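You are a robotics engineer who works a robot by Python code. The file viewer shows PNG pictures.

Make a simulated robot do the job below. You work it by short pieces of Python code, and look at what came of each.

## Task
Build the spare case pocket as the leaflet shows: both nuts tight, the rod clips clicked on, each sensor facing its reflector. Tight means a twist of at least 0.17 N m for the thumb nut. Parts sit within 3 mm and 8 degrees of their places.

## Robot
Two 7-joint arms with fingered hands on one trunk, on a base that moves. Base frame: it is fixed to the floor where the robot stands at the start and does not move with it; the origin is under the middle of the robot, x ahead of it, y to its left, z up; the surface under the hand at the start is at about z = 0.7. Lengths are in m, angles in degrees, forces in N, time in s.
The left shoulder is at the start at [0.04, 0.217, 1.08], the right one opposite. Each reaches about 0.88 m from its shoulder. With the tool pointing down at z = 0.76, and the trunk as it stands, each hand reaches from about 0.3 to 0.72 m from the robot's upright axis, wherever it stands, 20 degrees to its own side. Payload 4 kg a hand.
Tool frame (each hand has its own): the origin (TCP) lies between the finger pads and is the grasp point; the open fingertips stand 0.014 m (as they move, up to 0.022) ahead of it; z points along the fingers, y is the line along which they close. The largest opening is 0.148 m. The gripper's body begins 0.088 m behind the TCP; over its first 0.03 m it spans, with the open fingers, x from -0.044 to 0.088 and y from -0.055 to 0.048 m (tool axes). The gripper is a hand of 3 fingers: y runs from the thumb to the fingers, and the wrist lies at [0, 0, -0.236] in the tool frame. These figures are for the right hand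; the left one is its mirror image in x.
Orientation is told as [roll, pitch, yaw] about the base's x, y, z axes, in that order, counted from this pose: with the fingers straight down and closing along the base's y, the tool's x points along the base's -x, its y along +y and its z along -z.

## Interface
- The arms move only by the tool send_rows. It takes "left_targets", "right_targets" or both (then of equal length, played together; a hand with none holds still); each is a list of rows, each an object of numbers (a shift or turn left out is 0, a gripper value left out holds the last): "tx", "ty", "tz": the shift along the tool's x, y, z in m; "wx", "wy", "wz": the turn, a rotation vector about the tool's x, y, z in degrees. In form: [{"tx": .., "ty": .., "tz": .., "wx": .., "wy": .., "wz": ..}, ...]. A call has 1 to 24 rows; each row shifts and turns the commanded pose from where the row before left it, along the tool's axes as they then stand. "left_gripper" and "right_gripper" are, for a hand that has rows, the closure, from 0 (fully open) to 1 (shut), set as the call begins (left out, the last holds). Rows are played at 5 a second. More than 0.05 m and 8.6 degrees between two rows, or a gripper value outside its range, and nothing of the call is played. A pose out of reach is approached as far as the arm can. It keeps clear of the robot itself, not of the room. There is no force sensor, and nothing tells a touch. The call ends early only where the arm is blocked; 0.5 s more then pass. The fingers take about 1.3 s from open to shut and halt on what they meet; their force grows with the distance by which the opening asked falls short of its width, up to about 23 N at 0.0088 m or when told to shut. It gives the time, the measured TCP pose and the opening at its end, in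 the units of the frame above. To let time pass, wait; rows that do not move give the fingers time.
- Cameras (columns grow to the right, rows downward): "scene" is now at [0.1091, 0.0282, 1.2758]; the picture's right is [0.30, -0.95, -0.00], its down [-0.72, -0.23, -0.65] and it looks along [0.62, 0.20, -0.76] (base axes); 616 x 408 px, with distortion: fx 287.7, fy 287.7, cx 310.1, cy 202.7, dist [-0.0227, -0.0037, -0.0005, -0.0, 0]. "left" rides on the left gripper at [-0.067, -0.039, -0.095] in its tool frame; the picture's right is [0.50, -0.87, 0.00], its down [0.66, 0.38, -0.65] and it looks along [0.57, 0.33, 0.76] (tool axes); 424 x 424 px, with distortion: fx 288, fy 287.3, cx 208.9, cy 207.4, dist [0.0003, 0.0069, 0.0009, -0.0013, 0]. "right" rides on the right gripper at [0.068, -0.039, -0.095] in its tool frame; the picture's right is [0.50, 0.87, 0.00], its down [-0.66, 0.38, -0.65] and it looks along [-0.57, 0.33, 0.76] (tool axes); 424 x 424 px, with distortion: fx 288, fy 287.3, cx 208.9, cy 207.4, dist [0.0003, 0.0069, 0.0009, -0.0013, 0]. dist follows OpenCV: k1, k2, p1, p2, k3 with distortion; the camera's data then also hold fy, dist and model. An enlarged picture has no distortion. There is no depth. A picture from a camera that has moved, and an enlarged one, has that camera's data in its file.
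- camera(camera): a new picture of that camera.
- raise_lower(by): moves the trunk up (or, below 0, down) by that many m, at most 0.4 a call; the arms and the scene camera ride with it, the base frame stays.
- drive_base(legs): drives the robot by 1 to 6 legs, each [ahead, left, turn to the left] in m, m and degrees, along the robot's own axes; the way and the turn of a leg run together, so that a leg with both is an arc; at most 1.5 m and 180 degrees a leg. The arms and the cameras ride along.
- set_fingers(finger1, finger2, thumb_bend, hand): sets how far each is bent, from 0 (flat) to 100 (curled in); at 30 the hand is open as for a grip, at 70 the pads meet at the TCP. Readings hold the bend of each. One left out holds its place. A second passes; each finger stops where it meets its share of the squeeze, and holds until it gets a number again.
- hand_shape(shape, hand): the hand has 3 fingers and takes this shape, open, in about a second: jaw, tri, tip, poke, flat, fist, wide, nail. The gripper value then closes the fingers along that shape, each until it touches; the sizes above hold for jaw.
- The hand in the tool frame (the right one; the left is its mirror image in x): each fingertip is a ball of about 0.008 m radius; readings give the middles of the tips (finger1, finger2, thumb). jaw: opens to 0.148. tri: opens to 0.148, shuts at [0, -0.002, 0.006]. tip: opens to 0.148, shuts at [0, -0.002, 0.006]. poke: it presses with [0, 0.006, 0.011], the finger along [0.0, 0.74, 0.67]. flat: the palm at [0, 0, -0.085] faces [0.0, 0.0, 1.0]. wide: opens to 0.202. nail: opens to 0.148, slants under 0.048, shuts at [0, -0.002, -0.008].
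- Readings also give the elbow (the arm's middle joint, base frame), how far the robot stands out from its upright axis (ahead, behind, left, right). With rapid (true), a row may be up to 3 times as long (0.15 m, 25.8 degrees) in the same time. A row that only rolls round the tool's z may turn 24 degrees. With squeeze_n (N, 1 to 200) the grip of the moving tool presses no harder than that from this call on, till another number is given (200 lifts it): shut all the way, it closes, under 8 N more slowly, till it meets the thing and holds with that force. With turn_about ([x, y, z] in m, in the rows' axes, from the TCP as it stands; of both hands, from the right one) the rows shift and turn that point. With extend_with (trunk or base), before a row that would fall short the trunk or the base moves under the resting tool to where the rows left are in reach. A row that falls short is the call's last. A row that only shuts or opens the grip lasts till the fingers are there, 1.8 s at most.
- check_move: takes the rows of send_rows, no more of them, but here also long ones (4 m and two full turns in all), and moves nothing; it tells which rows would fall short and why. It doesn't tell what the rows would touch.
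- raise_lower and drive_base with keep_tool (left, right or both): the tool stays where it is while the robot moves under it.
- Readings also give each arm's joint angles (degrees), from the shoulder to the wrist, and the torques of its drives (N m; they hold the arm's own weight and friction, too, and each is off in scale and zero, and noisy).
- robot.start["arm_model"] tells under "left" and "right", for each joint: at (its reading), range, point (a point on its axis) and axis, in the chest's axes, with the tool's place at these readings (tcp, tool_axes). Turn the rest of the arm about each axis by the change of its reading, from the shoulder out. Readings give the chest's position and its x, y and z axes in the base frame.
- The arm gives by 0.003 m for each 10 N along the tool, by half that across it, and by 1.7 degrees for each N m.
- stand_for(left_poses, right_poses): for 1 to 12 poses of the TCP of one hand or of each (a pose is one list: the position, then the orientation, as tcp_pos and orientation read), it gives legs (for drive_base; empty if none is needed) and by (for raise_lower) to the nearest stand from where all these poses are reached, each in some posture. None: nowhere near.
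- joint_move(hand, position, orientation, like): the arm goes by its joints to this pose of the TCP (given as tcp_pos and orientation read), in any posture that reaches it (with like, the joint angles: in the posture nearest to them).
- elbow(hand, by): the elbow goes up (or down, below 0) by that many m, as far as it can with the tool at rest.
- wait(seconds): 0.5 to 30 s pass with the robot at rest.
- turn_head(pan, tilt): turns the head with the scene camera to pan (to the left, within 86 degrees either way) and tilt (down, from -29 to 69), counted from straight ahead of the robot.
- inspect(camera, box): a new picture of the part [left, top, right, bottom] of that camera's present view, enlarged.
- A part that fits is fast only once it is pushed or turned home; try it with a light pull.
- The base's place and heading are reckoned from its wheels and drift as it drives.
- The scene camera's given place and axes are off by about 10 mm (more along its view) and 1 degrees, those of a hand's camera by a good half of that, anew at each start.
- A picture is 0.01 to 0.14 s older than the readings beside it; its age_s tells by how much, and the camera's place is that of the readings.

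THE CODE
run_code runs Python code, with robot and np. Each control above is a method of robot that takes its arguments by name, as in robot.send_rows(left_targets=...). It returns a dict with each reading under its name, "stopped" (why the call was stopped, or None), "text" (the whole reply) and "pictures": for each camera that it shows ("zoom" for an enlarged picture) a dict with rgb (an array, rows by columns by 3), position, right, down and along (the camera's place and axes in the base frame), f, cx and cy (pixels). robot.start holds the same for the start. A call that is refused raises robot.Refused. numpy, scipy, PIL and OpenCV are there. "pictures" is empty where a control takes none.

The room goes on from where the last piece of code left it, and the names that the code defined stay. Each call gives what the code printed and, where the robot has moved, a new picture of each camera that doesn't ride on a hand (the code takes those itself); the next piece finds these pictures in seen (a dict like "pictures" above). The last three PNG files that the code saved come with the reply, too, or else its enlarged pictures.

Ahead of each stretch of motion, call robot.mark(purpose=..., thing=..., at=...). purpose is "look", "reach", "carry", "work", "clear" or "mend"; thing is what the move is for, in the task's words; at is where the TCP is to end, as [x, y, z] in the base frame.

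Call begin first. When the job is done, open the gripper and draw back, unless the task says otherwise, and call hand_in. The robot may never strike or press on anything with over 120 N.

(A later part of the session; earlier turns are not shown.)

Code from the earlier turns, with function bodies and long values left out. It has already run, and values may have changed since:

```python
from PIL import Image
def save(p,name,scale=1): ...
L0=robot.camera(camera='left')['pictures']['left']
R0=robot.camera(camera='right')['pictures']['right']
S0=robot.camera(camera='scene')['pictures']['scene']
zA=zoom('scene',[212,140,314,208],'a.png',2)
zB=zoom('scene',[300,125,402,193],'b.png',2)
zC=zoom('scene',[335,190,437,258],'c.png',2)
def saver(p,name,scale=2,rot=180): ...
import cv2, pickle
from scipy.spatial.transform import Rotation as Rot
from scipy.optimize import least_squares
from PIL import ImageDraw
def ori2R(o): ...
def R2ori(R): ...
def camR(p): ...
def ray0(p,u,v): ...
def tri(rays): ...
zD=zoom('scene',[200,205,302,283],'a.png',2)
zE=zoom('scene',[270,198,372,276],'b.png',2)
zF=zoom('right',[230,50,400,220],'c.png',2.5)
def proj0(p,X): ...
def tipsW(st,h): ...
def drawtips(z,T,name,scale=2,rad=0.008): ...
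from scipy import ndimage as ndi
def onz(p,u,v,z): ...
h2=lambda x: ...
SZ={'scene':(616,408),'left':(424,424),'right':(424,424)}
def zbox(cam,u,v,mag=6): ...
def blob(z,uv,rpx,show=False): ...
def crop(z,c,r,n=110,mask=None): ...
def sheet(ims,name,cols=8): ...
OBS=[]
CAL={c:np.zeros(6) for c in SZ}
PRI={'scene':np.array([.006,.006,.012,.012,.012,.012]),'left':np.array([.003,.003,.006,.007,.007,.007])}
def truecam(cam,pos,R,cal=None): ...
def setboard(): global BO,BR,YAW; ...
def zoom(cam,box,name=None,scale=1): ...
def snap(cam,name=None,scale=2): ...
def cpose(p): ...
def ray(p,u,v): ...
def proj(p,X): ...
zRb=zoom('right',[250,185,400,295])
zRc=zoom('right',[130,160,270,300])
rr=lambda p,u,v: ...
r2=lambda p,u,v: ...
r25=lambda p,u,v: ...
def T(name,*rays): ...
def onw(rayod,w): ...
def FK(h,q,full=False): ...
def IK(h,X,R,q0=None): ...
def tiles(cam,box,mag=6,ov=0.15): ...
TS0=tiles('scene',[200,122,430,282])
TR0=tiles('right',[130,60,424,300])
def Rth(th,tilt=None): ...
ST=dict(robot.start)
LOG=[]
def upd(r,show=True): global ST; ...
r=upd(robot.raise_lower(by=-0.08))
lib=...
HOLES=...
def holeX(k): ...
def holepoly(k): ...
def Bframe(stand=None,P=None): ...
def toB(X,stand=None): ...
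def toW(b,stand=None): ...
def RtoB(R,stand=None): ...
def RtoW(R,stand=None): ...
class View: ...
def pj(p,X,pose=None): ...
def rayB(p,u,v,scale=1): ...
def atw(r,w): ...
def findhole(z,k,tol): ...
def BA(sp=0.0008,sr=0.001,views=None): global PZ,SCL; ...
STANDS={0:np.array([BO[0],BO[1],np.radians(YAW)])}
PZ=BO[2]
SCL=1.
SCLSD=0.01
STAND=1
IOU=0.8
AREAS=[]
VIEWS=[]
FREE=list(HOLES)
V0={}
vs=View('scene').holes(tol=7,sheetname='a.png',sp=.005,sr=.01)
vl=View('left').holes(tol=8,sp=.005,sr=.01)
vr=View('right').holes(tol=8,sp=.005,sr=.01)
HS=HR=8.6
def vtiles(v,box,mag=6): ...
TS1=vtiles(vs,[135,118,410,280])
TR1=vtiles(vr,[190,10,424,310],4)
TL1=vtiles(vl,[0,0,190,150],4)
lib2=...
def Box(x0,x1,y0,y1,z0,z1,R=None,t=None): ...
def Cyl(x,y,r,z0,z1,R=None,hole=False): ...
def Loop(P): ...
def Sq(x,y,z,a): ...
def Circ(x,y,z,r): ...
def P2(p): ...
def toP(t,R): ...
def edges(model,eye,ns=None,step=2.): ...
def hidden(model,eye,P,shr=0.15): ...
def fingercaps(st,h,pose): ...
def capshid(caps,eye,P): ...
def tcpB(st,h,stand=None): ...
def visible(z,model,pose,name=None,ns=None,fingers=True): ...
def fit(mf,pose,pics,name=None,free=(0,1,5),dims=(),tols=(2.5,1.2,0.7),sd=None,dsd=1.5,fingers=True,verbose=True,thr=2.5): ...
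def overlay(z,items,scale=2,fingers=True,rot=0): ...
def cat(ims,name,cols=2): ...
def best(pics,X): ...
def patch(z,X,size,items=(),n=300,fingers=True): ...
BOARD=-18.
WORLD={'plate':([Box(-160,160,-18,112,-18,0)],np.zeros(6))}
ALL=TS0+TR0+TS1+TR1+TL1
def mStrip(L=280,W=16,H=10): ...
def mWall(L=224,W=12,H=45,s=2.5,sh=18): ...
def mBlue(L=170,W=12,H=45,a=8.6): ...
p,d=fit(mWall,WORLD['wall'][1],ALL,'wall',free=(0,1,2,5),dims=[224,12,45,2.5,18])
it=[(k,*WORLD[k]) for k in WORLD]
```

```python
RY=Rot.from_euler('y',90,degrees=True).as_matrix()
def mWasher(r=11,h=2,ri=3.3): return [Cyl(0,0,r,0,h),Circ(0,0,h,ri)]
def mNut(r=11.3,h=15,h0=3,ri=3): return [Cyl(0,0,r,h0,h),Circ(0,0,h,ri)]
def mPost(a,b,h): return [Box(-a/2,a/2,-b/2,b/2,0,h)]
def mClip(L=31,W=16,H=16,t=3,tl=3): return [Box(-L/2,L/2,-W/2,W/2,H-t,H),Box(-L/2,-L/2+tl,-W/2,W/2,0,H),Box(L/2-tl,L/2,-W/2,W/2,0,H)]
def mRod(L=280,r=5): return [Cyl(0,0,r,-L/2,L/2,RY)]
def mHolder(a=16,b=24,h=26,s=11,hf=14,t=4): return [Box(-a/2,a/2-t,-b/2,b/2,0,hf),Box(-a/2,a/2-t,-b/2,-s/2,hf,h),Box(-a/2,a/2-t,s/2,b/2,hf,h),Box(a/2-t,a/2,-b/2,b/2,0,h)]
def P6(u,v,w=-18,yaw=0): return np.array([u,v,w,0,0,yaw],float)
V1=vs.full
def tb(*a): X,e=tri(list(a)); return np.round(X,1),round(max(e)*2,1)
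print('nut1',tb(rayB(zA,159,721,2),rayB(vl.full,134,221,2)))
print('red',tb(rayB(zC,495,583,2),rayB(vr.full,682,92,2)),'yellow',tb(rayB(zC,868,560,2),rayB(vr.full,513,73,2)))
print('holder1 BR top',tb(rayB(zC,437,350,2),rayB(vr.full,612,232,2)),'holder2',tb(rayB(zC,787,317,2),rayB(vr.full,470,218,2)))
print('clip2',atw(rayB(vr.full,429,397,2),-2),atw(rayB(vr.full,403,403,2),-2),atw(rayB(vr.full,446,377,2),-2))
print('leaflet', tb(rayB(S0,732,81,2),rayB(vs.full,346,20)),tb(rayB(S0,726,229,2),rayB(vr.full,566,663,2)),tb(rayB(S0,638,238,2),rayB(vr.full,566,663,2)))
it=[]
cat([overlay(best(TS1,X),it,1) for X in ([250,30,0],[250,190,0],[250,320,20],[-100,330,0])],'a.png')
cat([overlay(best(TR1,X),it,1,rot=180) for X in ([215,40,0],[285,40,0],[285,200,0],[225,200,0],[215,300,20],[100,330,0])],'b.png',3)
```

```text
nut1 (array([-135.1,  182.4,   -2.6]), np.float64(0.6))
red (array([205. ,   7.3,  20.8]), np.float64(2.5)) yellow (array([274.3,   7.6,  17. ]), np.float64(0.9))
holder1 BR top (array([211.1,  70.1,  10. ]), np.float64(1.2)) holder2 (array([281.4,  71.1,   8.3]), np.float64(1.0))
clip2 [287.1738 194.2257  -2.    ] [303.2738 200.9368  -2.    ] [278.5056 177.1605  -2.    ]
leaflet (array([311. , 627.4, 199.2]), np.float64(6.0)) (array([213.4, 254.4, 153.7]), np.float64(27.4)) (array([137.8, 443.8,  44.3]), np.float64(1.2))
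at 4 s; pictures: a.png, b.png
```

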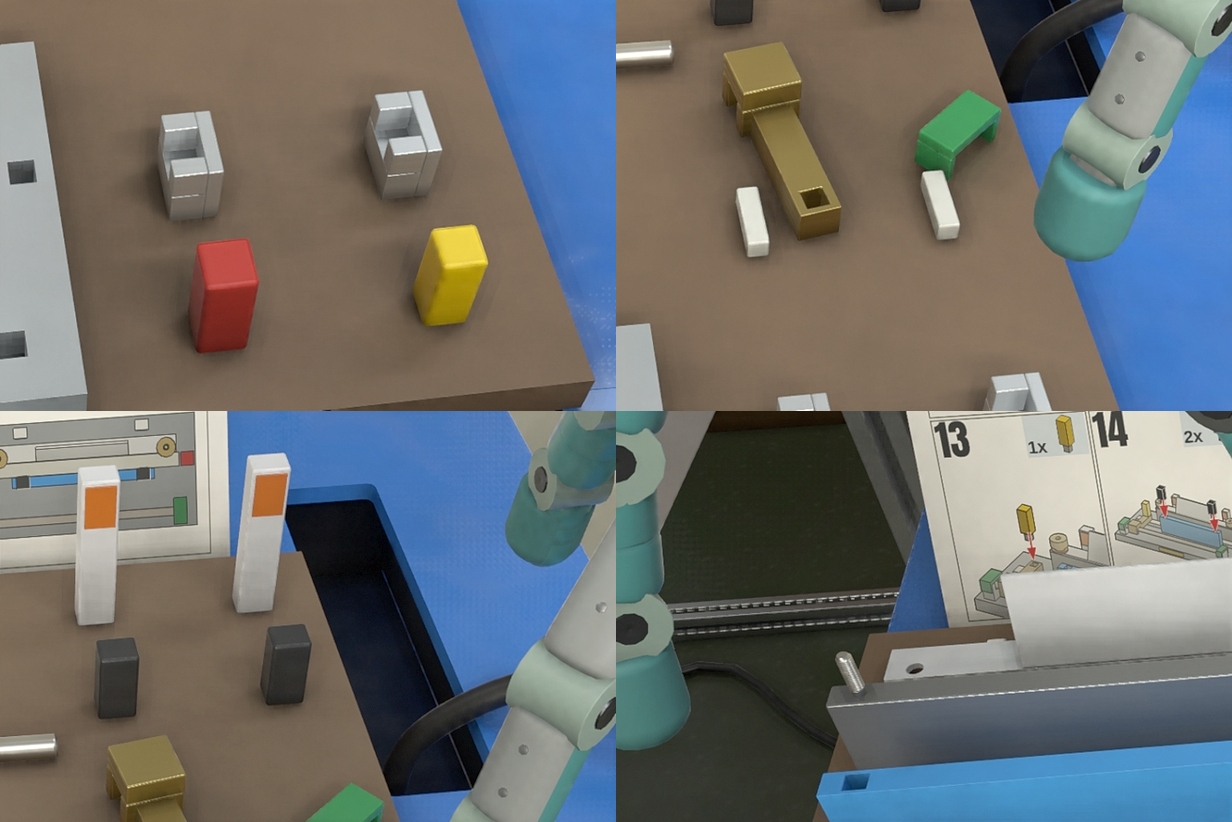

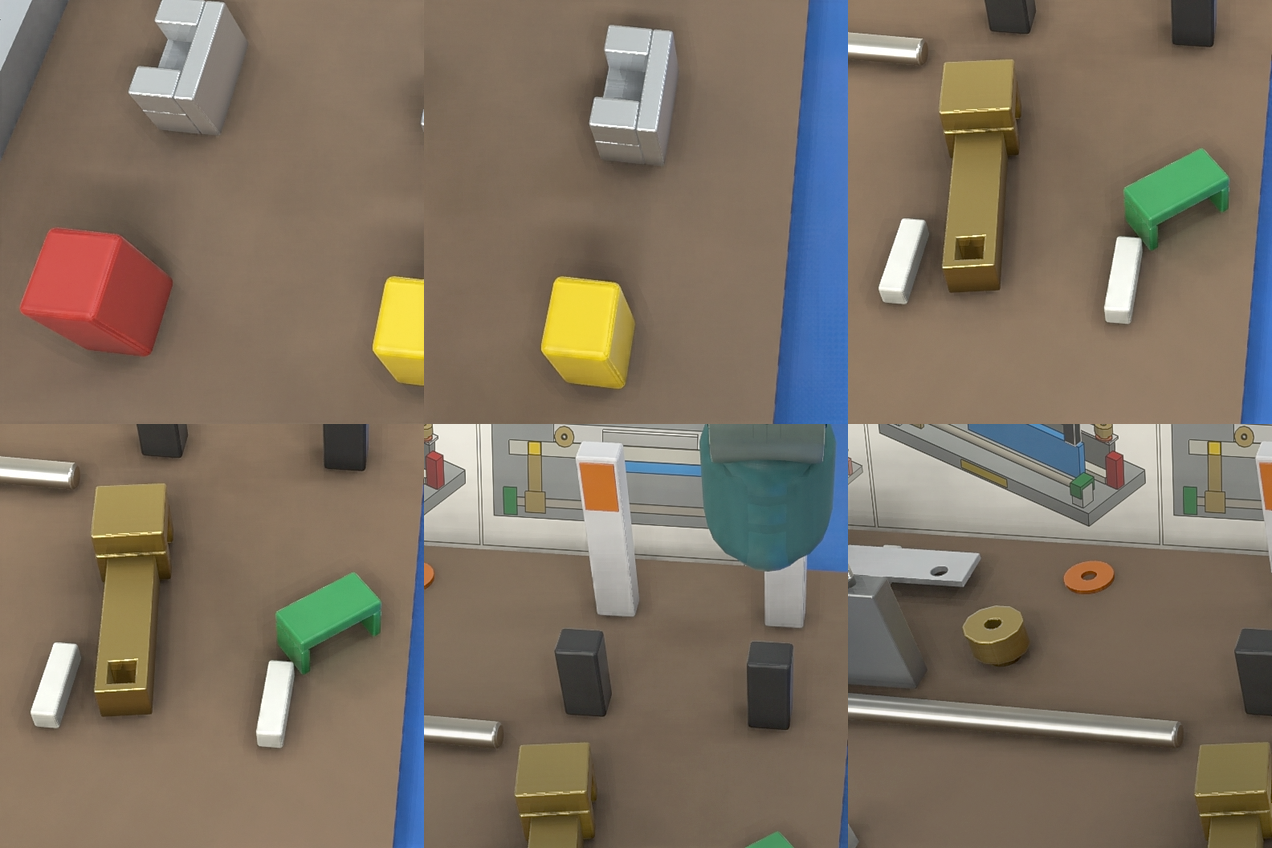

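```python
DIM={}
def F(name,mf,p,dims,free=(0,1,5),pics=None,**k):
    p,d=fit(mf,p,pics or ALL,name,free=free,dims=dims,**k); WORLD[name]=(mf(*d),p); DIM[name]=d
F('washer1',mWasher,P6(-35.3,182.1),[11,2,3.3],(0,1),tols=(1.2,.7,.5)); F('washer2',mWasher,P6(121.4,353.3),[11,2,3.3],(0,1),tols=(1.2,.7,.5))
F('nut1',mNut,P6(-135.1,182.4),[11.3,15,3,3],(0,1)); F('nut2',mNut,P6(102.8,301),[11.3,15,3,3],(0,1))
F('red',mPost,P6(204.5,7.3),[16,16,40]); F('yellow',mPost,P6(274.3,7.3),[14,14,35])
F('refl1',mPost,P6(214.5,346),[16,12,70]); F('refl2',mPost,P6(284.5,346),[16,12,70])
F('sens1',mPost,P6(214.3,284.3),[14,14,30]); F('sens2',mPost,P6(284.3,284.3),[14,14,30])
F('holder1',mHolder,P6(204.3,58.5),[16,24,27,11,15,4]); F('holder2',mHolder,P6(274.3,58.5),[16,24,27,11,15,4])
F('clip1',mClip,P6(6.3,181,yaw=8.5),[31,14,16,3,3]); F('clip2',mClip,P6(287.5,194,yaw=33),[31,14,16,3,3])
F('rod',mRod,P6(46,257.5,-13),[280,5],(0,1,5),sd=[.1,2,1,1,1,2])
ims=[]
for k in ('washer1','washer2','nut1','nut2','red','yellow','refl1','refl2','sens1','sens2','holder1','holder2','clip1','clip2'):
    X=WORLD[k][1][:3]+[0,0,35 if 'refl' in k else 10]; it=[(k,*WORLD[k])]; sz=80 if 'refl' in k else 50
    ims+= [patch(best(TS1,X),X,sz,it,220), patch(best(TR1 if X[0]>50 else TL1,X),X,sz,it,220)]
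cat(ims,'a.png',6)
```

```text
washer1 pose [-35.42 182.02 -18.     0.     0.     0.  ] dims [10.4   1.95  3.34] sd [0.03 0.03 0.02 0.06 0.02] n 396 med 0.05
washer2 pose [121.37 352.64 -18.     0.     0.     0.  ] dims [10.44  1.87  3.22] sd [0.03 0.08 0.04 0.07 0.04] n 297 med 0.08
nut1 pose [-135.08  181.8   -18.      0.      0.      0.  ] dims [11.26 16.06  5.14  3.2 ] sd [0.05 0.04 0.03 0.08 0.11 0.04] n 266 med 0.11
nut2 pose [102.86 300.24 -18.     0.     0.     0.  ] dims [11.22 15.77  4.85  3.08] sd [0.04 0.1  0.03 0.08 0.1  0.03] n 464 med 0.14
red pose [204.26   7.45 -18.     0.     0.     0.26] dims [15.35 15.24 39.65] sd [0.02 0.02 0.14 0.04 0.03 0.06] n 487 med 0.11
yellow pose [274.19   7.56 -18.     0.     0.    -0.72] dims [13.52 13.07 35.55] sd [0.02 0.03 0.19 0.04 0.05 0.08] n 381 med 0.12
refl1 pose [214.31 343.79 -18.     0.     0.    -0.78] dims [15.66 13.22 70.75] sd [0.02 0.09 0.19 0.04 0.15 0.08] n 882 med 0.17
refl2 pose [284.49 344.29 -18.     0.     0.    -1.36] dims [15.67 13.95 70.36] sd [0.03 0.1  0.28 0.05 0.15 0.09] n 448 med 0.21
sens1 pose [214.28 283.31 -18.     0.     0.     0.59] dims [15.64 13.89 30.1 ] sd [0.01 0.05 0.13 0.03 0.08 0.05] n 716 med 0.10
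sens2 pose [284.35 283.42 -18.     0.     0.    -0.43] dims [15.65 13.86 30.02] sd [0.02 0.07 0.2  0.04 0.1  0.07] n 426 med 0.14
holder1 pose [204.24  59.46 -18.     0.     0.     0.21] dims [15.72 23.75 25.67 11.1  13.3   4.75] sd [0.01 0.02 0.07 0.02 0.04 0.04 0.05 0.06 0.03] n 1274 med 0.13
holder2 pose [274.24  59.51 -18.     0.     0.    -0.27] dims [15.71 23.66 25.6  11.16 13.28  4.77] sd [0.01 0.02 0.07 0.02 0.04 0.04 0.05 0.06 0.03] n 1181 med 0.15
clip1 pose [  6.29 180.79 -18.     0.     0.    10.24] dims [30.88 15.96 16.08  3.8   2.95] sd [0.02 0.05 0.1  0.03 0.06 0.06 0.07 0.03] n 634 med 0.11
clip2 pose [287.64 195.87 -18.     0.     0.    40.4 ] dims [30.67 15.41 16.23  4.48  0.02] sd [0.02 0.06 0.1  0.05 0.04 0.07 0.1  0.04] n 538 med 0.10
rod pose [ 45.94 258.22 -13.     0.     0.    -0.9 ] dims [279.4    6.18] sd [0.06 0.03 0.02 0.12 0.02] n 916 med 0.16
at 4 s; pictures: a.png
```

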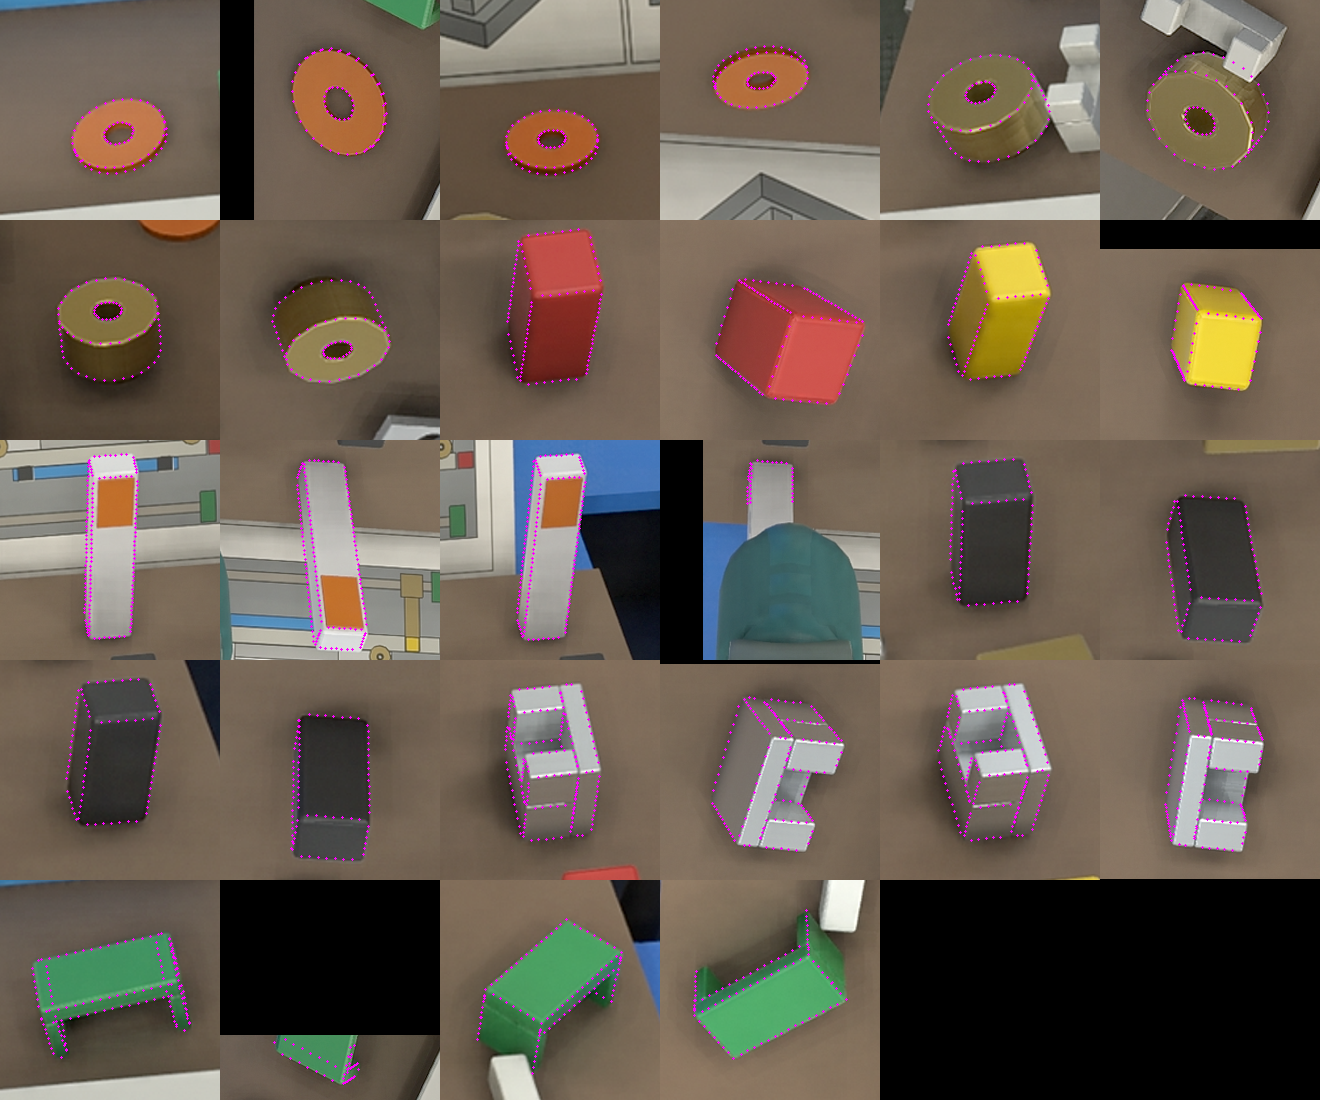

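```python
lib3=r'''
def _mount(sg):
    al=np.array([-sg*.5656,.3266,.7573]); al/=np.linalg.norm(al); ri=np.array([.5,sg*np.sqrt(3)/2,0]); dn=np.cross(al,ri); dn/=np.linalg.norm(dn)
    return np.array([sg*.0675,-.039,-.095]),np.array([np.cross(dn,al),dn,al]).T
MOUNT={'right':_mount(1),'left':_mount(-1)}
def tcpV(v,refined=True):
    d=v.d if refined else np.zeros(6); t,Rm=MOUNT[v.cam]; R=Rot.from_rotvec(d[3:]).as_matrix()@v.R@Rm.T
    return toB(v.pos+d[:3]-R@t,v.stand),RtoB(R,v.stand)
RD=np.array([[0,1,0],[1,0,0],[0,0,-1.]]).T*np.array([-1,-1,1])   # thumb toward +u at theta 0
def RT(th,tu=0,tv=0): return Rot.from_rotvec([tu,tv,0],degrees=True).as_matrix()@Rot.from_euler('z',th,degrees=True).as_matrix()@RD
def hp(t,R): return toP(t,R@RD.T)          # u v w tilt tilt theta
def ph(p): return np.array(p[:3],float),RT(p[5],p[3],p[4])
def H6(p): return np.array([p[0],p[1],p[2],0,0,p[3]],float) if len(p)==4 else np.array(p,float)
def here(h):
    v=View(h); p=hp(*tcpV(v,False)); p[5]+=360*np.round((TH[h]-p[5])/360); TH[h]=p[5]; return p
def plan(p0,wps,v=200,wv=40,blend=25,vend=None,acc=14,rollv=110):
    P=[np.array(p0,float)]+[H6(w) for w in wps]; D=[P[0]]
    for i in range(1,len(P)):
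        if i<len(P)-1:
            a,b,c=P[i-1],P[i],P[i+1]; la,lc=np.linalg.norm((b-a)[:3]),np.linalg.norm((c-b)[:3]); bl=blend[i-1] if hasattr(blend,'__len__') else blend
            s=b+(a-b)*min(bl/max(la,1e-6),.5 if i>1 else .8); e=b+(c-b)*min(bl/max(lc,1e-6),.5 if i<len(P)-2 else .8)
            D+=list(np.linspace(D[-1],s,40)[1:]); t=np.linspace(0,1,30)[1:,None]; D+=list((1-t)**2*s+2*t*(1-t)*b+t*t*e)
        else: D+=list(np.linspace(D[-1],P[i],60)[1:])
    D=np.array(D); dl=np.linalg.norm(np.diff(D[:,:3],axis=0),axis=1); da=np.linalg.norm(np.diff(D[:,3:],axis=0),axis=1)
    c=np.maximum(dl/v,da/wv)*5+1e-9; S=np.r_[0,np.cumsum(c)]; L=S[-1]; a=min(1,acc*5/v)
    for n in range(1,200):
        k=np.arange(n); st=np.minimum(np.minimum(a*(k+1),a*.6*(n-k)),1.)
        if st.sum()>=L-1e-6: break
    s=np.cumsum(st)/st.sum()*L
    return np.array([np.interp(s,S,D[:,j]) for j in range(6)]).T
def torows(p0,Q):
    rows=[]; t,R=ph(p0)
    for q in Q:
        t2,R2=ph(q); d=R.T@(t2-t)/1000*SCL; w=Rot.from_matrix(R.T@R2).as_rotvec(degrees=True)
        rows.append(dict(zip(('tx','ty','tz','wx','wy','wz'),[float(round(x,6)) for x in np.r_[d,w]]))); t,R=t2,R2
    return rows
def send(h,rows,grip=None,**k):
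    for i in range(0,len(rows),24):
        a={h+'_targets':rows[i:i+24],**k}
        if grip is not None and i==0: a[h+'_gripper']=float(grip)
        r=upd(robot.send_rows(**a))
        if r.get('stopped'): print(r['text'][:400]); break
    return r
def move(h,wps,grip=None,squeeze=None,p0=None,check=True,hold=0,**k):
    p0=here(h) if p0 is None else p0; Q=plan(p0,wps,**k); rows=torows(p0,Q)+[{}]*hold
    if check and np.abs(Q[-1]-p0).max()>25:
        c=robot.check_move(**{h+'_targets':rows[:24]})
        if 'short' in c['text'] and 'no row' not in c['text'].lower(): print('CHECK:',c['text'][:600])
        if CHECKONLY: print(c['text']); return
    r=send(h,rows,grip,**({'squeeze_n':squeeze} if squeeze else {})); TH[h]=Q[-1][5]; p=here(h)
    print(h,'rows',len(rows),'at',np.round(p,2),'err',np.round(p-Q[-1],2),'width %.1f'%(ST[h+'_width']*1e3),'t',ST['time'])
    return p
def mark(purpose,thing,b): robot.mark(purpose=purpose,thing=thing,at=[float(round(x,4)) for x in toW(b[:3])])
def tips(h): return np.array(ST[h+'_fingertips'])*1000
'''
exec(lib3); TH={'left':-24.,'right':-24.}; CHECKONLY=False
print(RD,np.linalg.det(RD))
for h in ('left','right'): print(h,here(h),hp(*tcpB(ST,h)),Rot.from_matrix(MOUNT[h][1]).as_rotvec(degrees=True))
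CHECKONLY=True; move('left',[(-45,115,150,35),(-58,151,45,90)]); CHECKONLY=False
```

```text
[[-0. -1.  0.]
 [-1. -0.  0.]
 [-0. -0. -1.]] 1.0
left [  7.7489  83.1519 238.1857  -0.2621  -0.0038 -24.1504] [  7.5127  81.7508 238.1801  -0.1734  -0.1411 -24.2993] [-36.9203  21.3131 -57.3513]
right [309.8872  40.1306 186.2482  -0.0499  -0.0303 -24.4057] [309.3931  39.8202 184.5177  -0.1323  -0.05   -24.2994] [-36.9203 -21.3131  57.3513]
every row is in reach
left fingertips at the last pose, as now bent (base frame): [[0.446, 0.349, 0.773], [0.504, 0.219, 0.774], [0.587, 0.334, 0.774]]
at 4 s; pictures: scene
```

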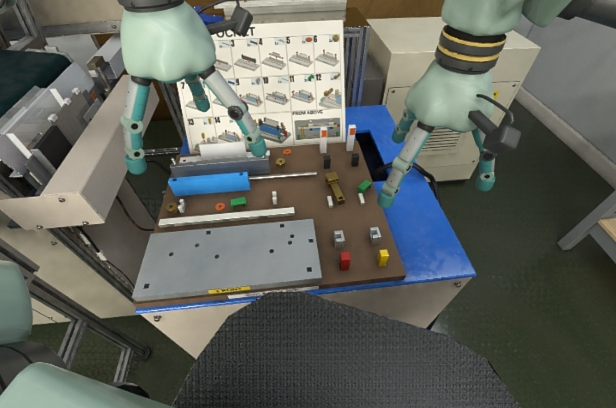

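```python
MOUNT={'right':(np.array([.0675,-.039,-.095]),Rot.from_rotvec([-37.0,-21.37,57.47],degrees=True).as_matrix()),'left':(np.array([-.0675,-.039,-.095]),Rot.from_rotvec([-37.0,21.37,-57.47],degrees=True).as_matrix())}
lib3=lib3.replace("MOUNT={'right':_mount(1),'left':_mount(-1)}","").replace("if 'short' in c['text'] and 'no row' not in c['text'].lower(): print('CHECK:',c['text'][:600])","if not c['text'].startswith('every row is in reach'): print('CHECK:',c['text'][:900]); raise RuntimeError('not in reach')")
exec(lib3)
mark('reach','the strip (step 2)',(-58,151,45))
r=upd(robot.hand_shape(shape='nail',hand='left')); print(ST['left_fingertips'],ST['left_bend'],ST['left_width'])
move('left',[(-25,117,140,33)],grip=0.73)
print(ST['left_fingertips'],ST['left_bend'])
vl=View('left').holes(tol=6); vs=View('scene').holes(tol=3); save(vl.full,'a.png',2)
```

```text
[[-0.0712, 0.0413, 0.0063], [0.0709, 0.0413, 0.0054], [0.0002, -0.0815, 0.0057]] [30.0, 30.0, 30.0] 0.1475
left rows 11 at [-25.5  114.36 141.51   0.12  -0.12  32.81] err [-0.5  -2.64  1.51  0.12 -0.12 -0.19] width 38.8 t 8.1
[[-0.0245, 0.0135, -0.0084], [0.0233, 0.014, -0.008], [0.0009, -0.0281, -0.0082]] [64.0, 64.0, 52.0]
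left holes ['rW1', 'sBL', 'rB1', 'sBR'] d mm [ 2.45 -1.25  0.43] deg [-0.048 -0.014 -0.011] res 0.03
scene holes ['sFL', 'rS1', 'rW1', 'sBL', 'rB1', 'rB2', 'rS2', 'rW2', 'sBR', 'sR', 'sFR'] d mm [0.18 0.12 0.12] deg [-0.005 -0.008  0.007] res 0.06
at 8 s; pictures: scene, a.png
```

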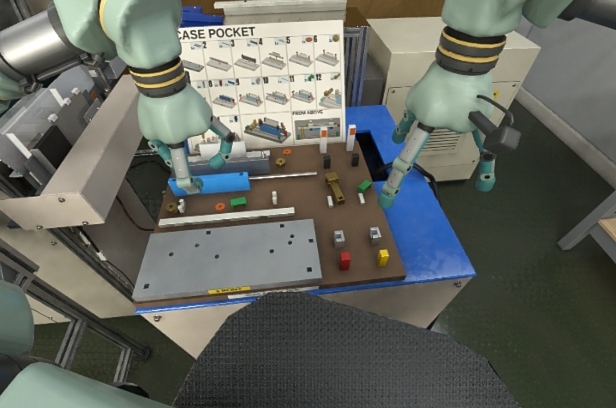

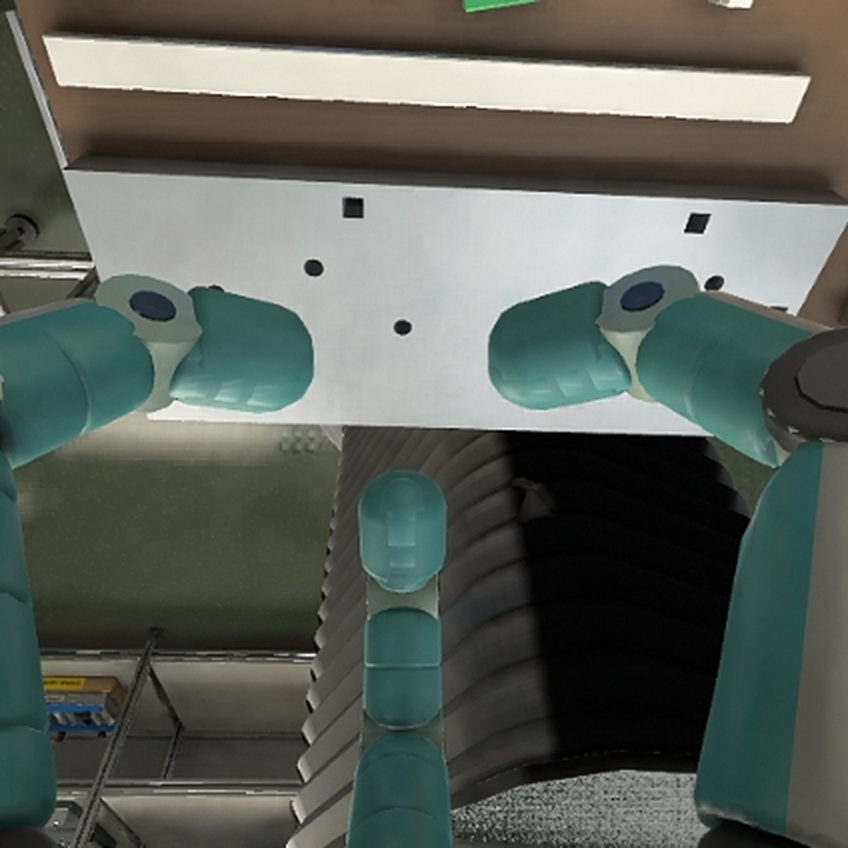

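```python
vr=View('right').holes(tol=3); BA()
p=hp(*tcpV(vl)); print(p)
t,R=tcpV(vl); Tb=t+tips('left')@R.T
z=vs.span(t,130); im=overlay(z,[],2); d=ImageDraw.Draw(im)
for X in Tb:
    u,v=(pj(z,X)[0]+.5)*2; r=8*z['f']*2/((X-vs.pose()[0])@vs.pose()[1])[2]; d.ellipse([u-r,v-r,u+r,v+r],outline='red')
im.save('a.png')
z=vl.zoom([40,110,364,330]); im=overlay(z,[],2.5); d=ImageDraw.Draw(im)
for X in Tb:
    u,v=(pj(z,X)[0]+.5)*2.5; r=8*z['f']*2.5/((X-vl.pose()[0])@vl.pose()[1])[2]; d.ellipse([u-r,v-r,u+r,v+r],outline='red')
im.save('b.png')
```

```text
right holes ['sBR', 'sR'] d mm [-0.57 -0.06 -0.21] deg [-0.011  0.015 -0.021] res 0.02
scene dt [0.21 0.12 5.88] dr [ 0.45 -0.37  0.13] sd [1.77 2.03 2.93] [0.05 0.17 0.19]
left dt [3.25 0.79 2.91] dr [0.06 0.09 0.31] sd [1.26 1.97 2.3 ] [0.07 0.18 0.2 ]
right dt [ 0.22 -0.35 -2.84] dr [-0.42  0.12 -0.32] sd [1.72 2.07 2.67] [0.08 0.17 0.19]
PZ 0.7342 (0.0030) scale 0.9991 (0.0043)
stand 0 [0.3949 0.1868] 24.31 sd [1.24 1.2 ]
stand 1 [0.3969 0.186 ] 24.30 sd [1.12 1.06]
views 9 dev rms mm [0.21 0.1  0.27] deg [0.01  0.014 0.01 ] res rms 0.029 max 0.131 mm
[-25.462  117.1559 141.3001   0.1073  -0.1279  32.7021]
at 8 s; pictures: a.png, b.png
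```

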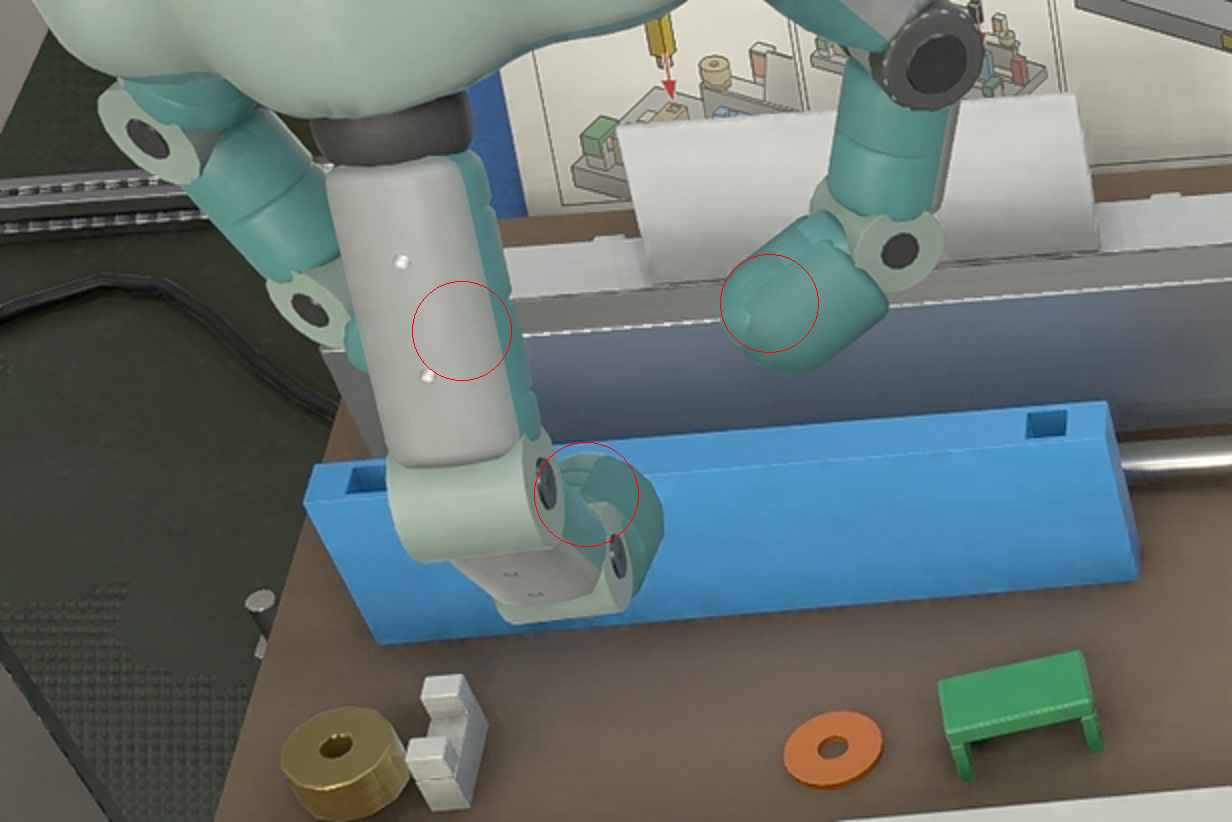

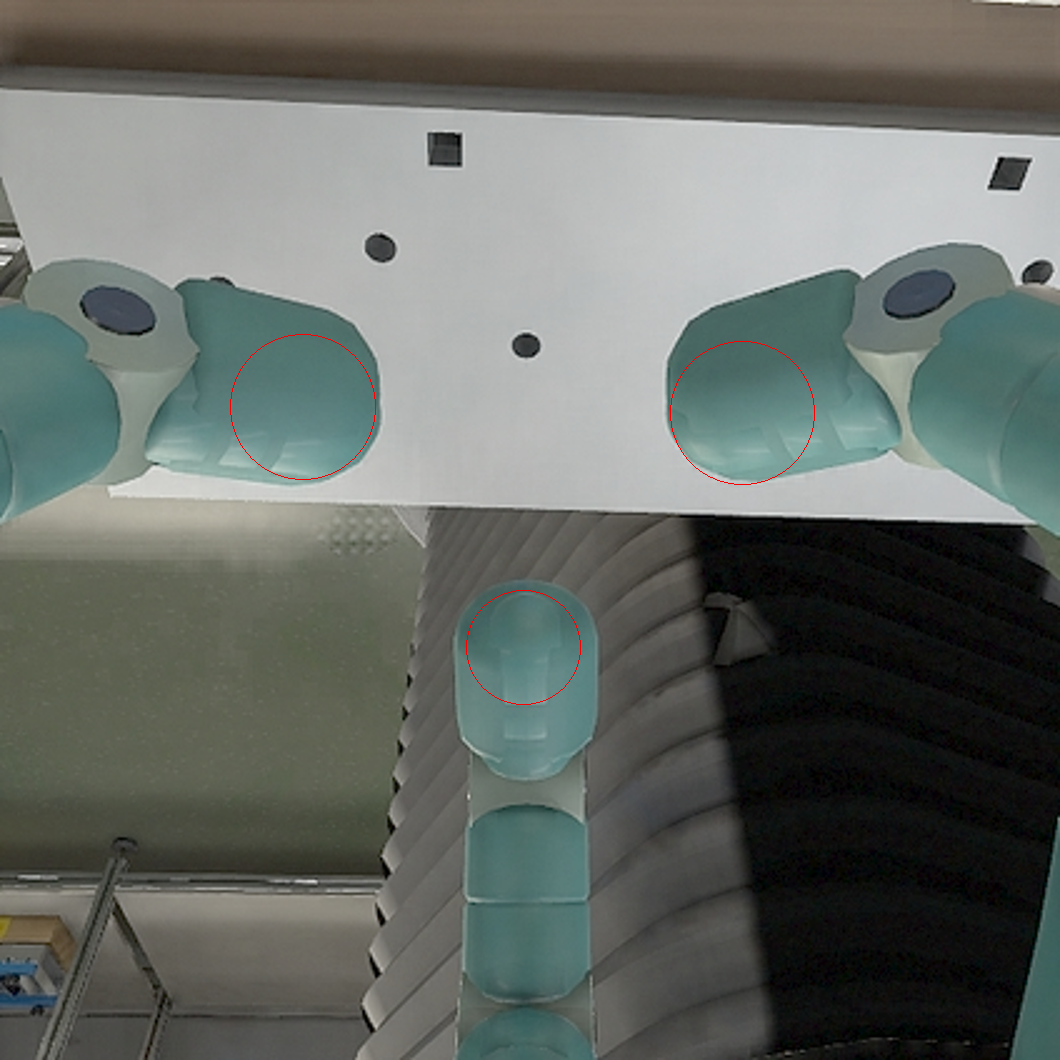

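```python
FV=[(vl,[vl.pics[-1]],vl),(vs,[vs.pics[-1]],vl)]
move('left',[(-58,153,75,80),(-58,153,25,90)],blend=40)
vl=View('left').holes(tol=5); vs=View('scene').holes(tol=3); save(vl.full,'a.png',2); BA()
print(hp(*tcpV(vl)),tips('left'))
z=vs.span(tcpV(vl)[0]+[0,0,5],130); overlay(z,[],2).save('b.png')
```

```text
left rows 11 at [-58.06 152.15  25.29  -0.01   0.17  90.13] err [-0.06 -0.85  0.29 -0.01  0.17  0.13] width 38.8 t 10.9
left holes ['rW1', 'sBL', 'rB1', 'rB2', 'sBR', 'sR', 'sFR'] d mm [ 0.82  0.63 -0.27] deg [-0.007  0.067  0.051] res 0.03
scene holes ['sFL', 'rS1', 'rW1', 'sBL', 'rB1', 'rB2', 'rS2', 'rW2', 'sBR', 'sR', 'sFR'] d mm [0.21 0.05 0.03] deg [ 0.002 -0.006  0.018] res 0.13
scene dt [0.47 0.02 6.05] dr [ 0.45 -0.37  0.14] sd [1.59 1.93 2.69] [0.04 0.16 0.18]
left dt [3.95 0.77 2.86] dr [0.05 0.04 0.27] sd [0.8  1.88 2.16] [0.05 0.16 0.19]
right dt [ 0.17 -0.38 -2.97] dr [-0.42  0.11 -0.32] sd [1.4  2.01 2.59] [0.08 0.16 0.19]
PZ 0.7346 (0.0028) scale 0.9983 (0.0031)
stand 0 [0.3949 0.1866] 24.30 sd [0.93 0.87]
stand 1 [0.397  0.1857] 24.29 sd [0.73 0.68]
views 11 dev rms mm [0.18 0.09 0.25] deg [0.012 0.015 0.018] res rms 0.033 max 0.134 mm
[-58.5165 152.5452  24.9105  -0.0345   0.1755  90.1791] [[-24.5  13.5  -8.4]
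 [ 23.3  14.   -8. ]
 [  0.9 -28.1  -8.2]]
at 11 s; pictures: scene, a.png, b.png
```

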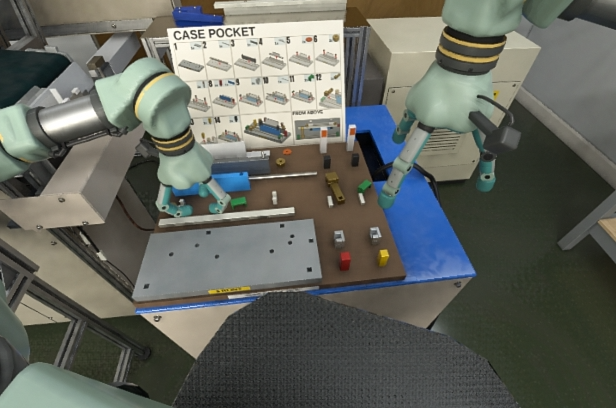

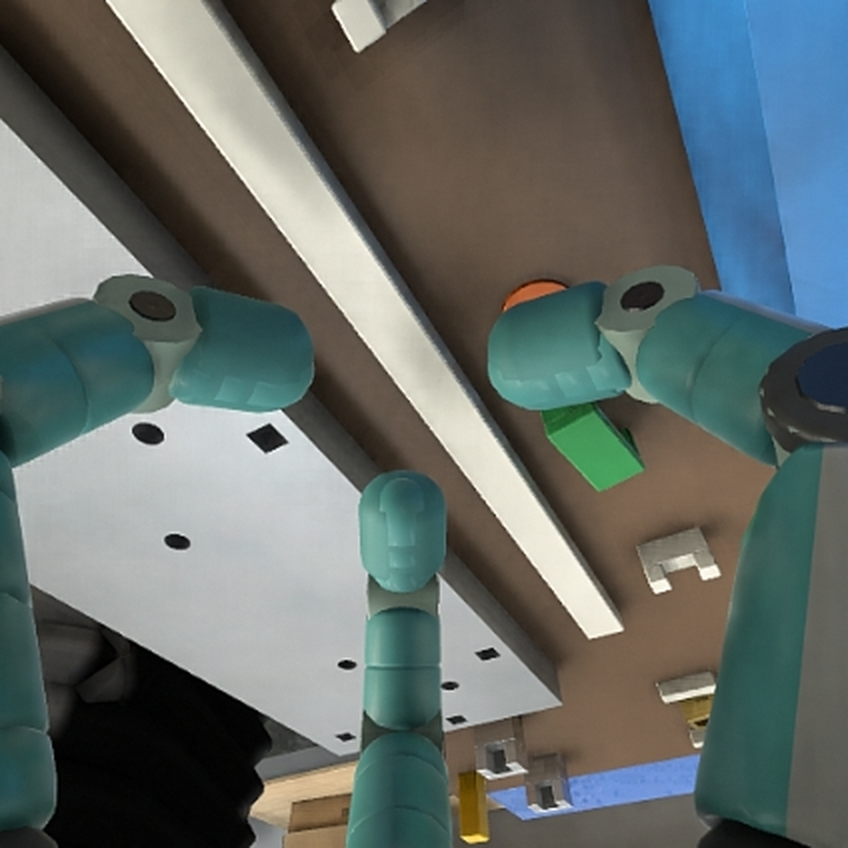

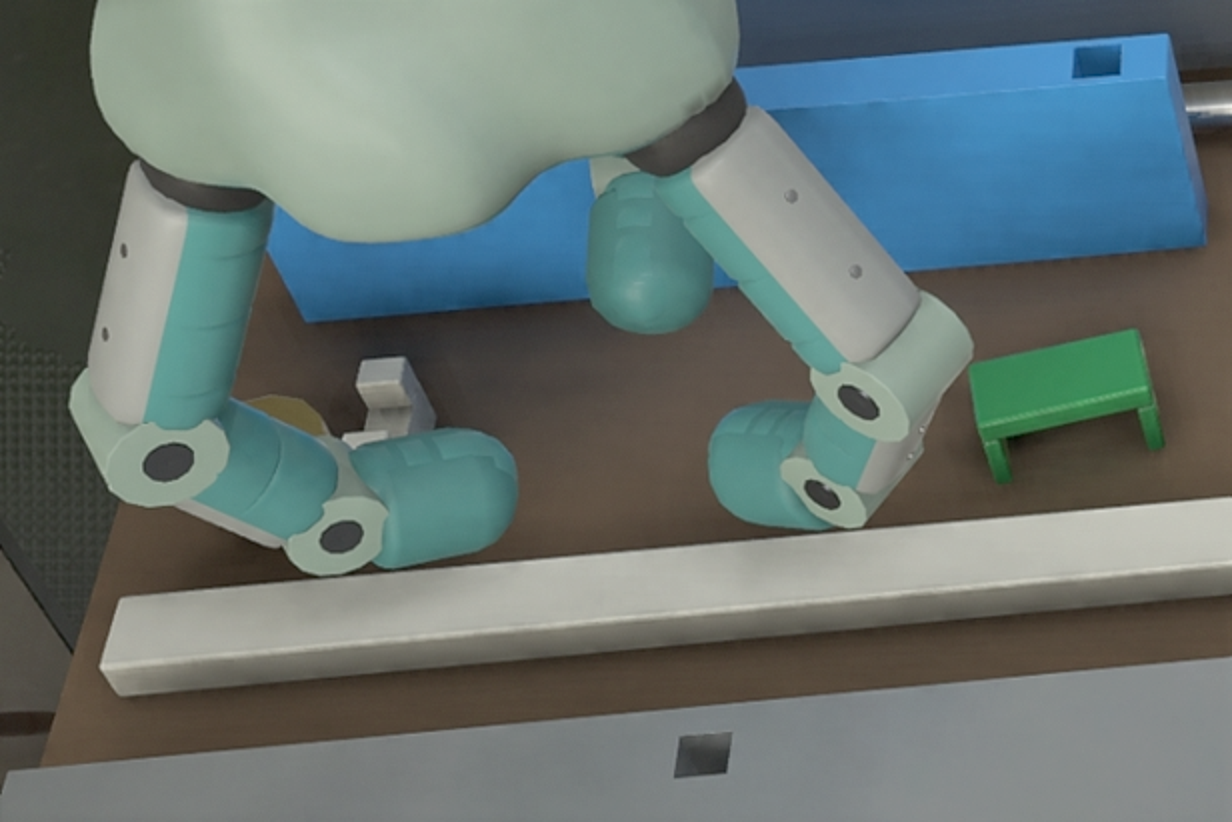

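```python
zh=vl.zoom([40,110,364,330]); FV+=[(vl,[zh],vl),(vs,[vs.pics[-1]],vl)]
zs=FV[-1][1][0]
t,R=tcpV(vl)
def fframe(i,hv):
    t,R=tcpV(hv); sg=1 if hv.cam=='right' else -1; a=np.radians([90-60*sg,90+60*sg,-90][i]); er=np.array([np.cos(a),np.sin(a),0]); ez=np.array([0,0,1.]); et=np.cross(ez,er)
    return t,R@np.array([er,et,ez]).T
o,Fm=fframe(0,vl)
def loc(r,o,Fm): return (r[0]-o)@Fm,r[1]@Fm
for nm,rs in (('DIP f1',[rayB(vl.full,150,305,2),rayB(zs,341,536,2)]),('PIP f1',[rayB(zs,168,461,2)])):
    for r in rs:
        a,d=loc(r,o,Fm); print(nm,[np.round(a+d*(np.sign(a[1])*w-a[1])/d[1],1) for w in (8,9,10)])
o,Fm=fframe(2,vl); a,d=loc(rayB(vl.full,642,295,2),o,Fm); print('DIP th',[np.round(a+d*(np.sign(a[1])*w-a[1])/d[1],1) for w in (8,9,10)])
o,Fm=fframe(1,vl)
for px in ((821,494),(858,401)):
    a,d=loc(rayB(zs,*px,2),o,Fm); print('f2',[np.round(a+d*(np.sign(a[1])*w-a[1])/d[1],1) for w in (8,9,10)])
def fmask(z):
    hsv=cv2.cvtColor(cv2.GaussianBlur(z['rgb'],(0,0),1),cv2.COLOR_RGB2HSV).astype(int)
    m=(hsv[...,0]>55)&(hsv[...,0]<97)&(hsv[...,1]>25)
    return ndi.binary_fill_holes(ndi.binary_closing(m,iterations=2))
g=np.mgrid[12:60:.4,-14:14.1:.5,-30:14:.4]; G=g.reshape(3,-1).T; keep=np.ones(len(G),bool)
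use=[(FV[0],(0,1,2)),(FV[2],(0,1,2)),(FV[1],(2,)),(FV[3],(0,2))]
for (v,(z,),hv),fs in use:
    m=fmask(z)
    for i in fs:
        o,Fm=fframe(i,hv); uv=np.round(pj(z,o+G@Fm.T)).astype(int); ins=(uv[:,0]>=0)&(uv[:,1]>=0)&(uv[:,0]<m.shape[1])&(uv[:,1]<m.shape[0])
        k=np.ones(len(G),bool); k[ins]=m[uv[ins,1],uv[ins,0]]; keep&=k
K=keep.reshape(g.shape[1:])
im=Image.fromarray((K.sum(1).T*5).clip(0,255).astype(np.uint8)).resize((K.shape[0]*6,K.shape[2]*6),Image.NEAREST).convert('RGB'); d=ImageDraw.Draw(im)
f=lambda r,z:((r-12)*15+3,(z+30)*15+3)
for r in range(15,60,5): d.line([f(r,-30),f(r,14)],fill=(90,0,0)); d.text(f(r,12),str(r),fill='yellow')
for zz in range(-25,14,5): d.line([f(12,zz),f(60,zz)],fill=(90,0,0)); d.text(f(12,zz),str(zz),fill='yellow')
d.ellipse([*f(20,-16.2),*f(36,-.2)],outline='cyan'); im.save('a.png')
print('zmax',G[keep][:,2].max(),'rmin',G[keep][:,0].min(),'t',G[keep][:,1].min(),G[keep][:,1].max())
```

```text
DIP f1 [array([ 47.4,   8. , -15.1]), array([ 47.2,   9. , -16.5]), array([ 46.9,  10. , -17.8])]
DIP f1 [array([ 46.9,  -8. , -14.4]), array([ 46.9,  -9. , -15.4]), array([ 46.9, -10. , -16.4])]
PIP f1 [array([ 62.8,  -8. , -44. ]), array([ 62.8,  -9. , -45. ]), array([ 62.7, -10. , -45.9])]
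DIP th [array([ 49.4,  -8. , -14.1]), array([ 49.2,  -9. , -15.6]), array([ 49.1, -10. , -17. ])]
f2 [array([ 49. ,   8. , -15.3]), array([ 50.2,   9. , -17. ]), array([ 51.4,  10. , -18.7])]
f2 [array([ 64.4,   8. , -44.8]), array([ 65.5,   9. , -46.3]), array([ 66.6,  10. , -47.9])]
zmax 9.200000000000003 rmin 20.0 t -10.0 10.5
at 11 s; pictures: a.png
```

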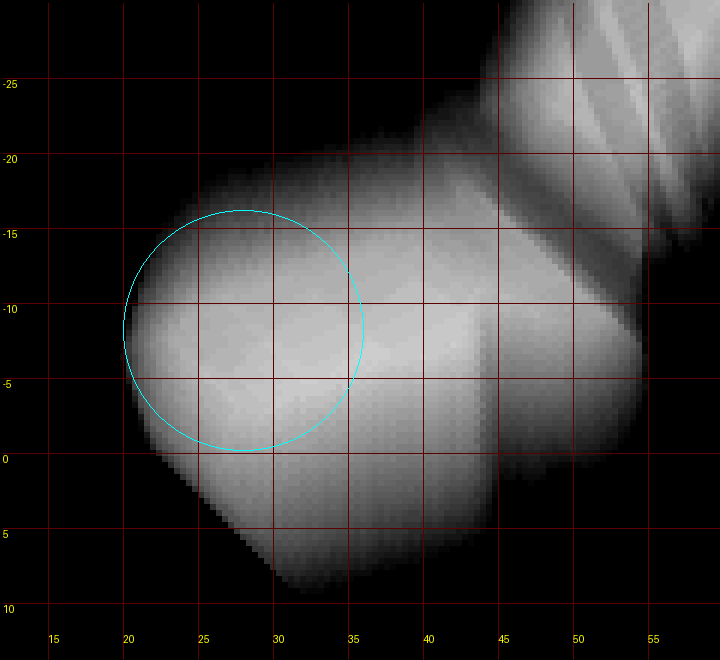

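```python
r=upd(robot.set_fingers(finger1=59,finger2=59,thumb_bend=59,hand='left')); print(tips('left'),ST['left_width'],ST['left_bend'],ST['left_shape'])
vl=View('left').holes(tol=3); vs=View('scene').holes(tol=3)
def showtips(z,hv,scale=2):
    t,R=tcpV(hv); im=overlay(z,[],scale); d=ImageDraw.Draw(im); o,Rc=z['view'].pose()
    for X in t+tips(hv.cam)@R.T:
        u,v=(pj(z,X)[0]+.5)*scale; r=8*z['f']*scale/((X-o)@Rc)[2]; d.ellipse([u-r,v-r,u+r,v+r],outline='red')
    return im
zs=vs.span(tcpV(vl)[0]+[0,0,0],130); zh=vl.zoom([40,90,364,310])
showtips(zs,vl).save('a.png'); showtips(zh,vl,2.5).save('b.png')
```

```text
[[-24.   13.4   4.9]
 [ 23.1  13.2   5.7]
 [  0.  -19.8  -1.5]] 0.0258 [60.0, 60.0, 58.0] fingers
left holes ['sBL', 'rB1', 'rB2', 'sBR', 'sFR'] d mm [-1.34 -0.93  0.14] deg [0.046 0.012 0.136] res 0.11
scene holes ['sFL', 'rS1', 'rW1', 'sBL', 'rB1', 'rB2', 'rS2', 'rW2', 'sBR', 'sR', 'sFR'] d mm [ 0.12  0.07 -0.04] deg [-0.003 -0.004 -0.002] res 0.12
at 12 s; pictures: scene, a.png, b.png
```

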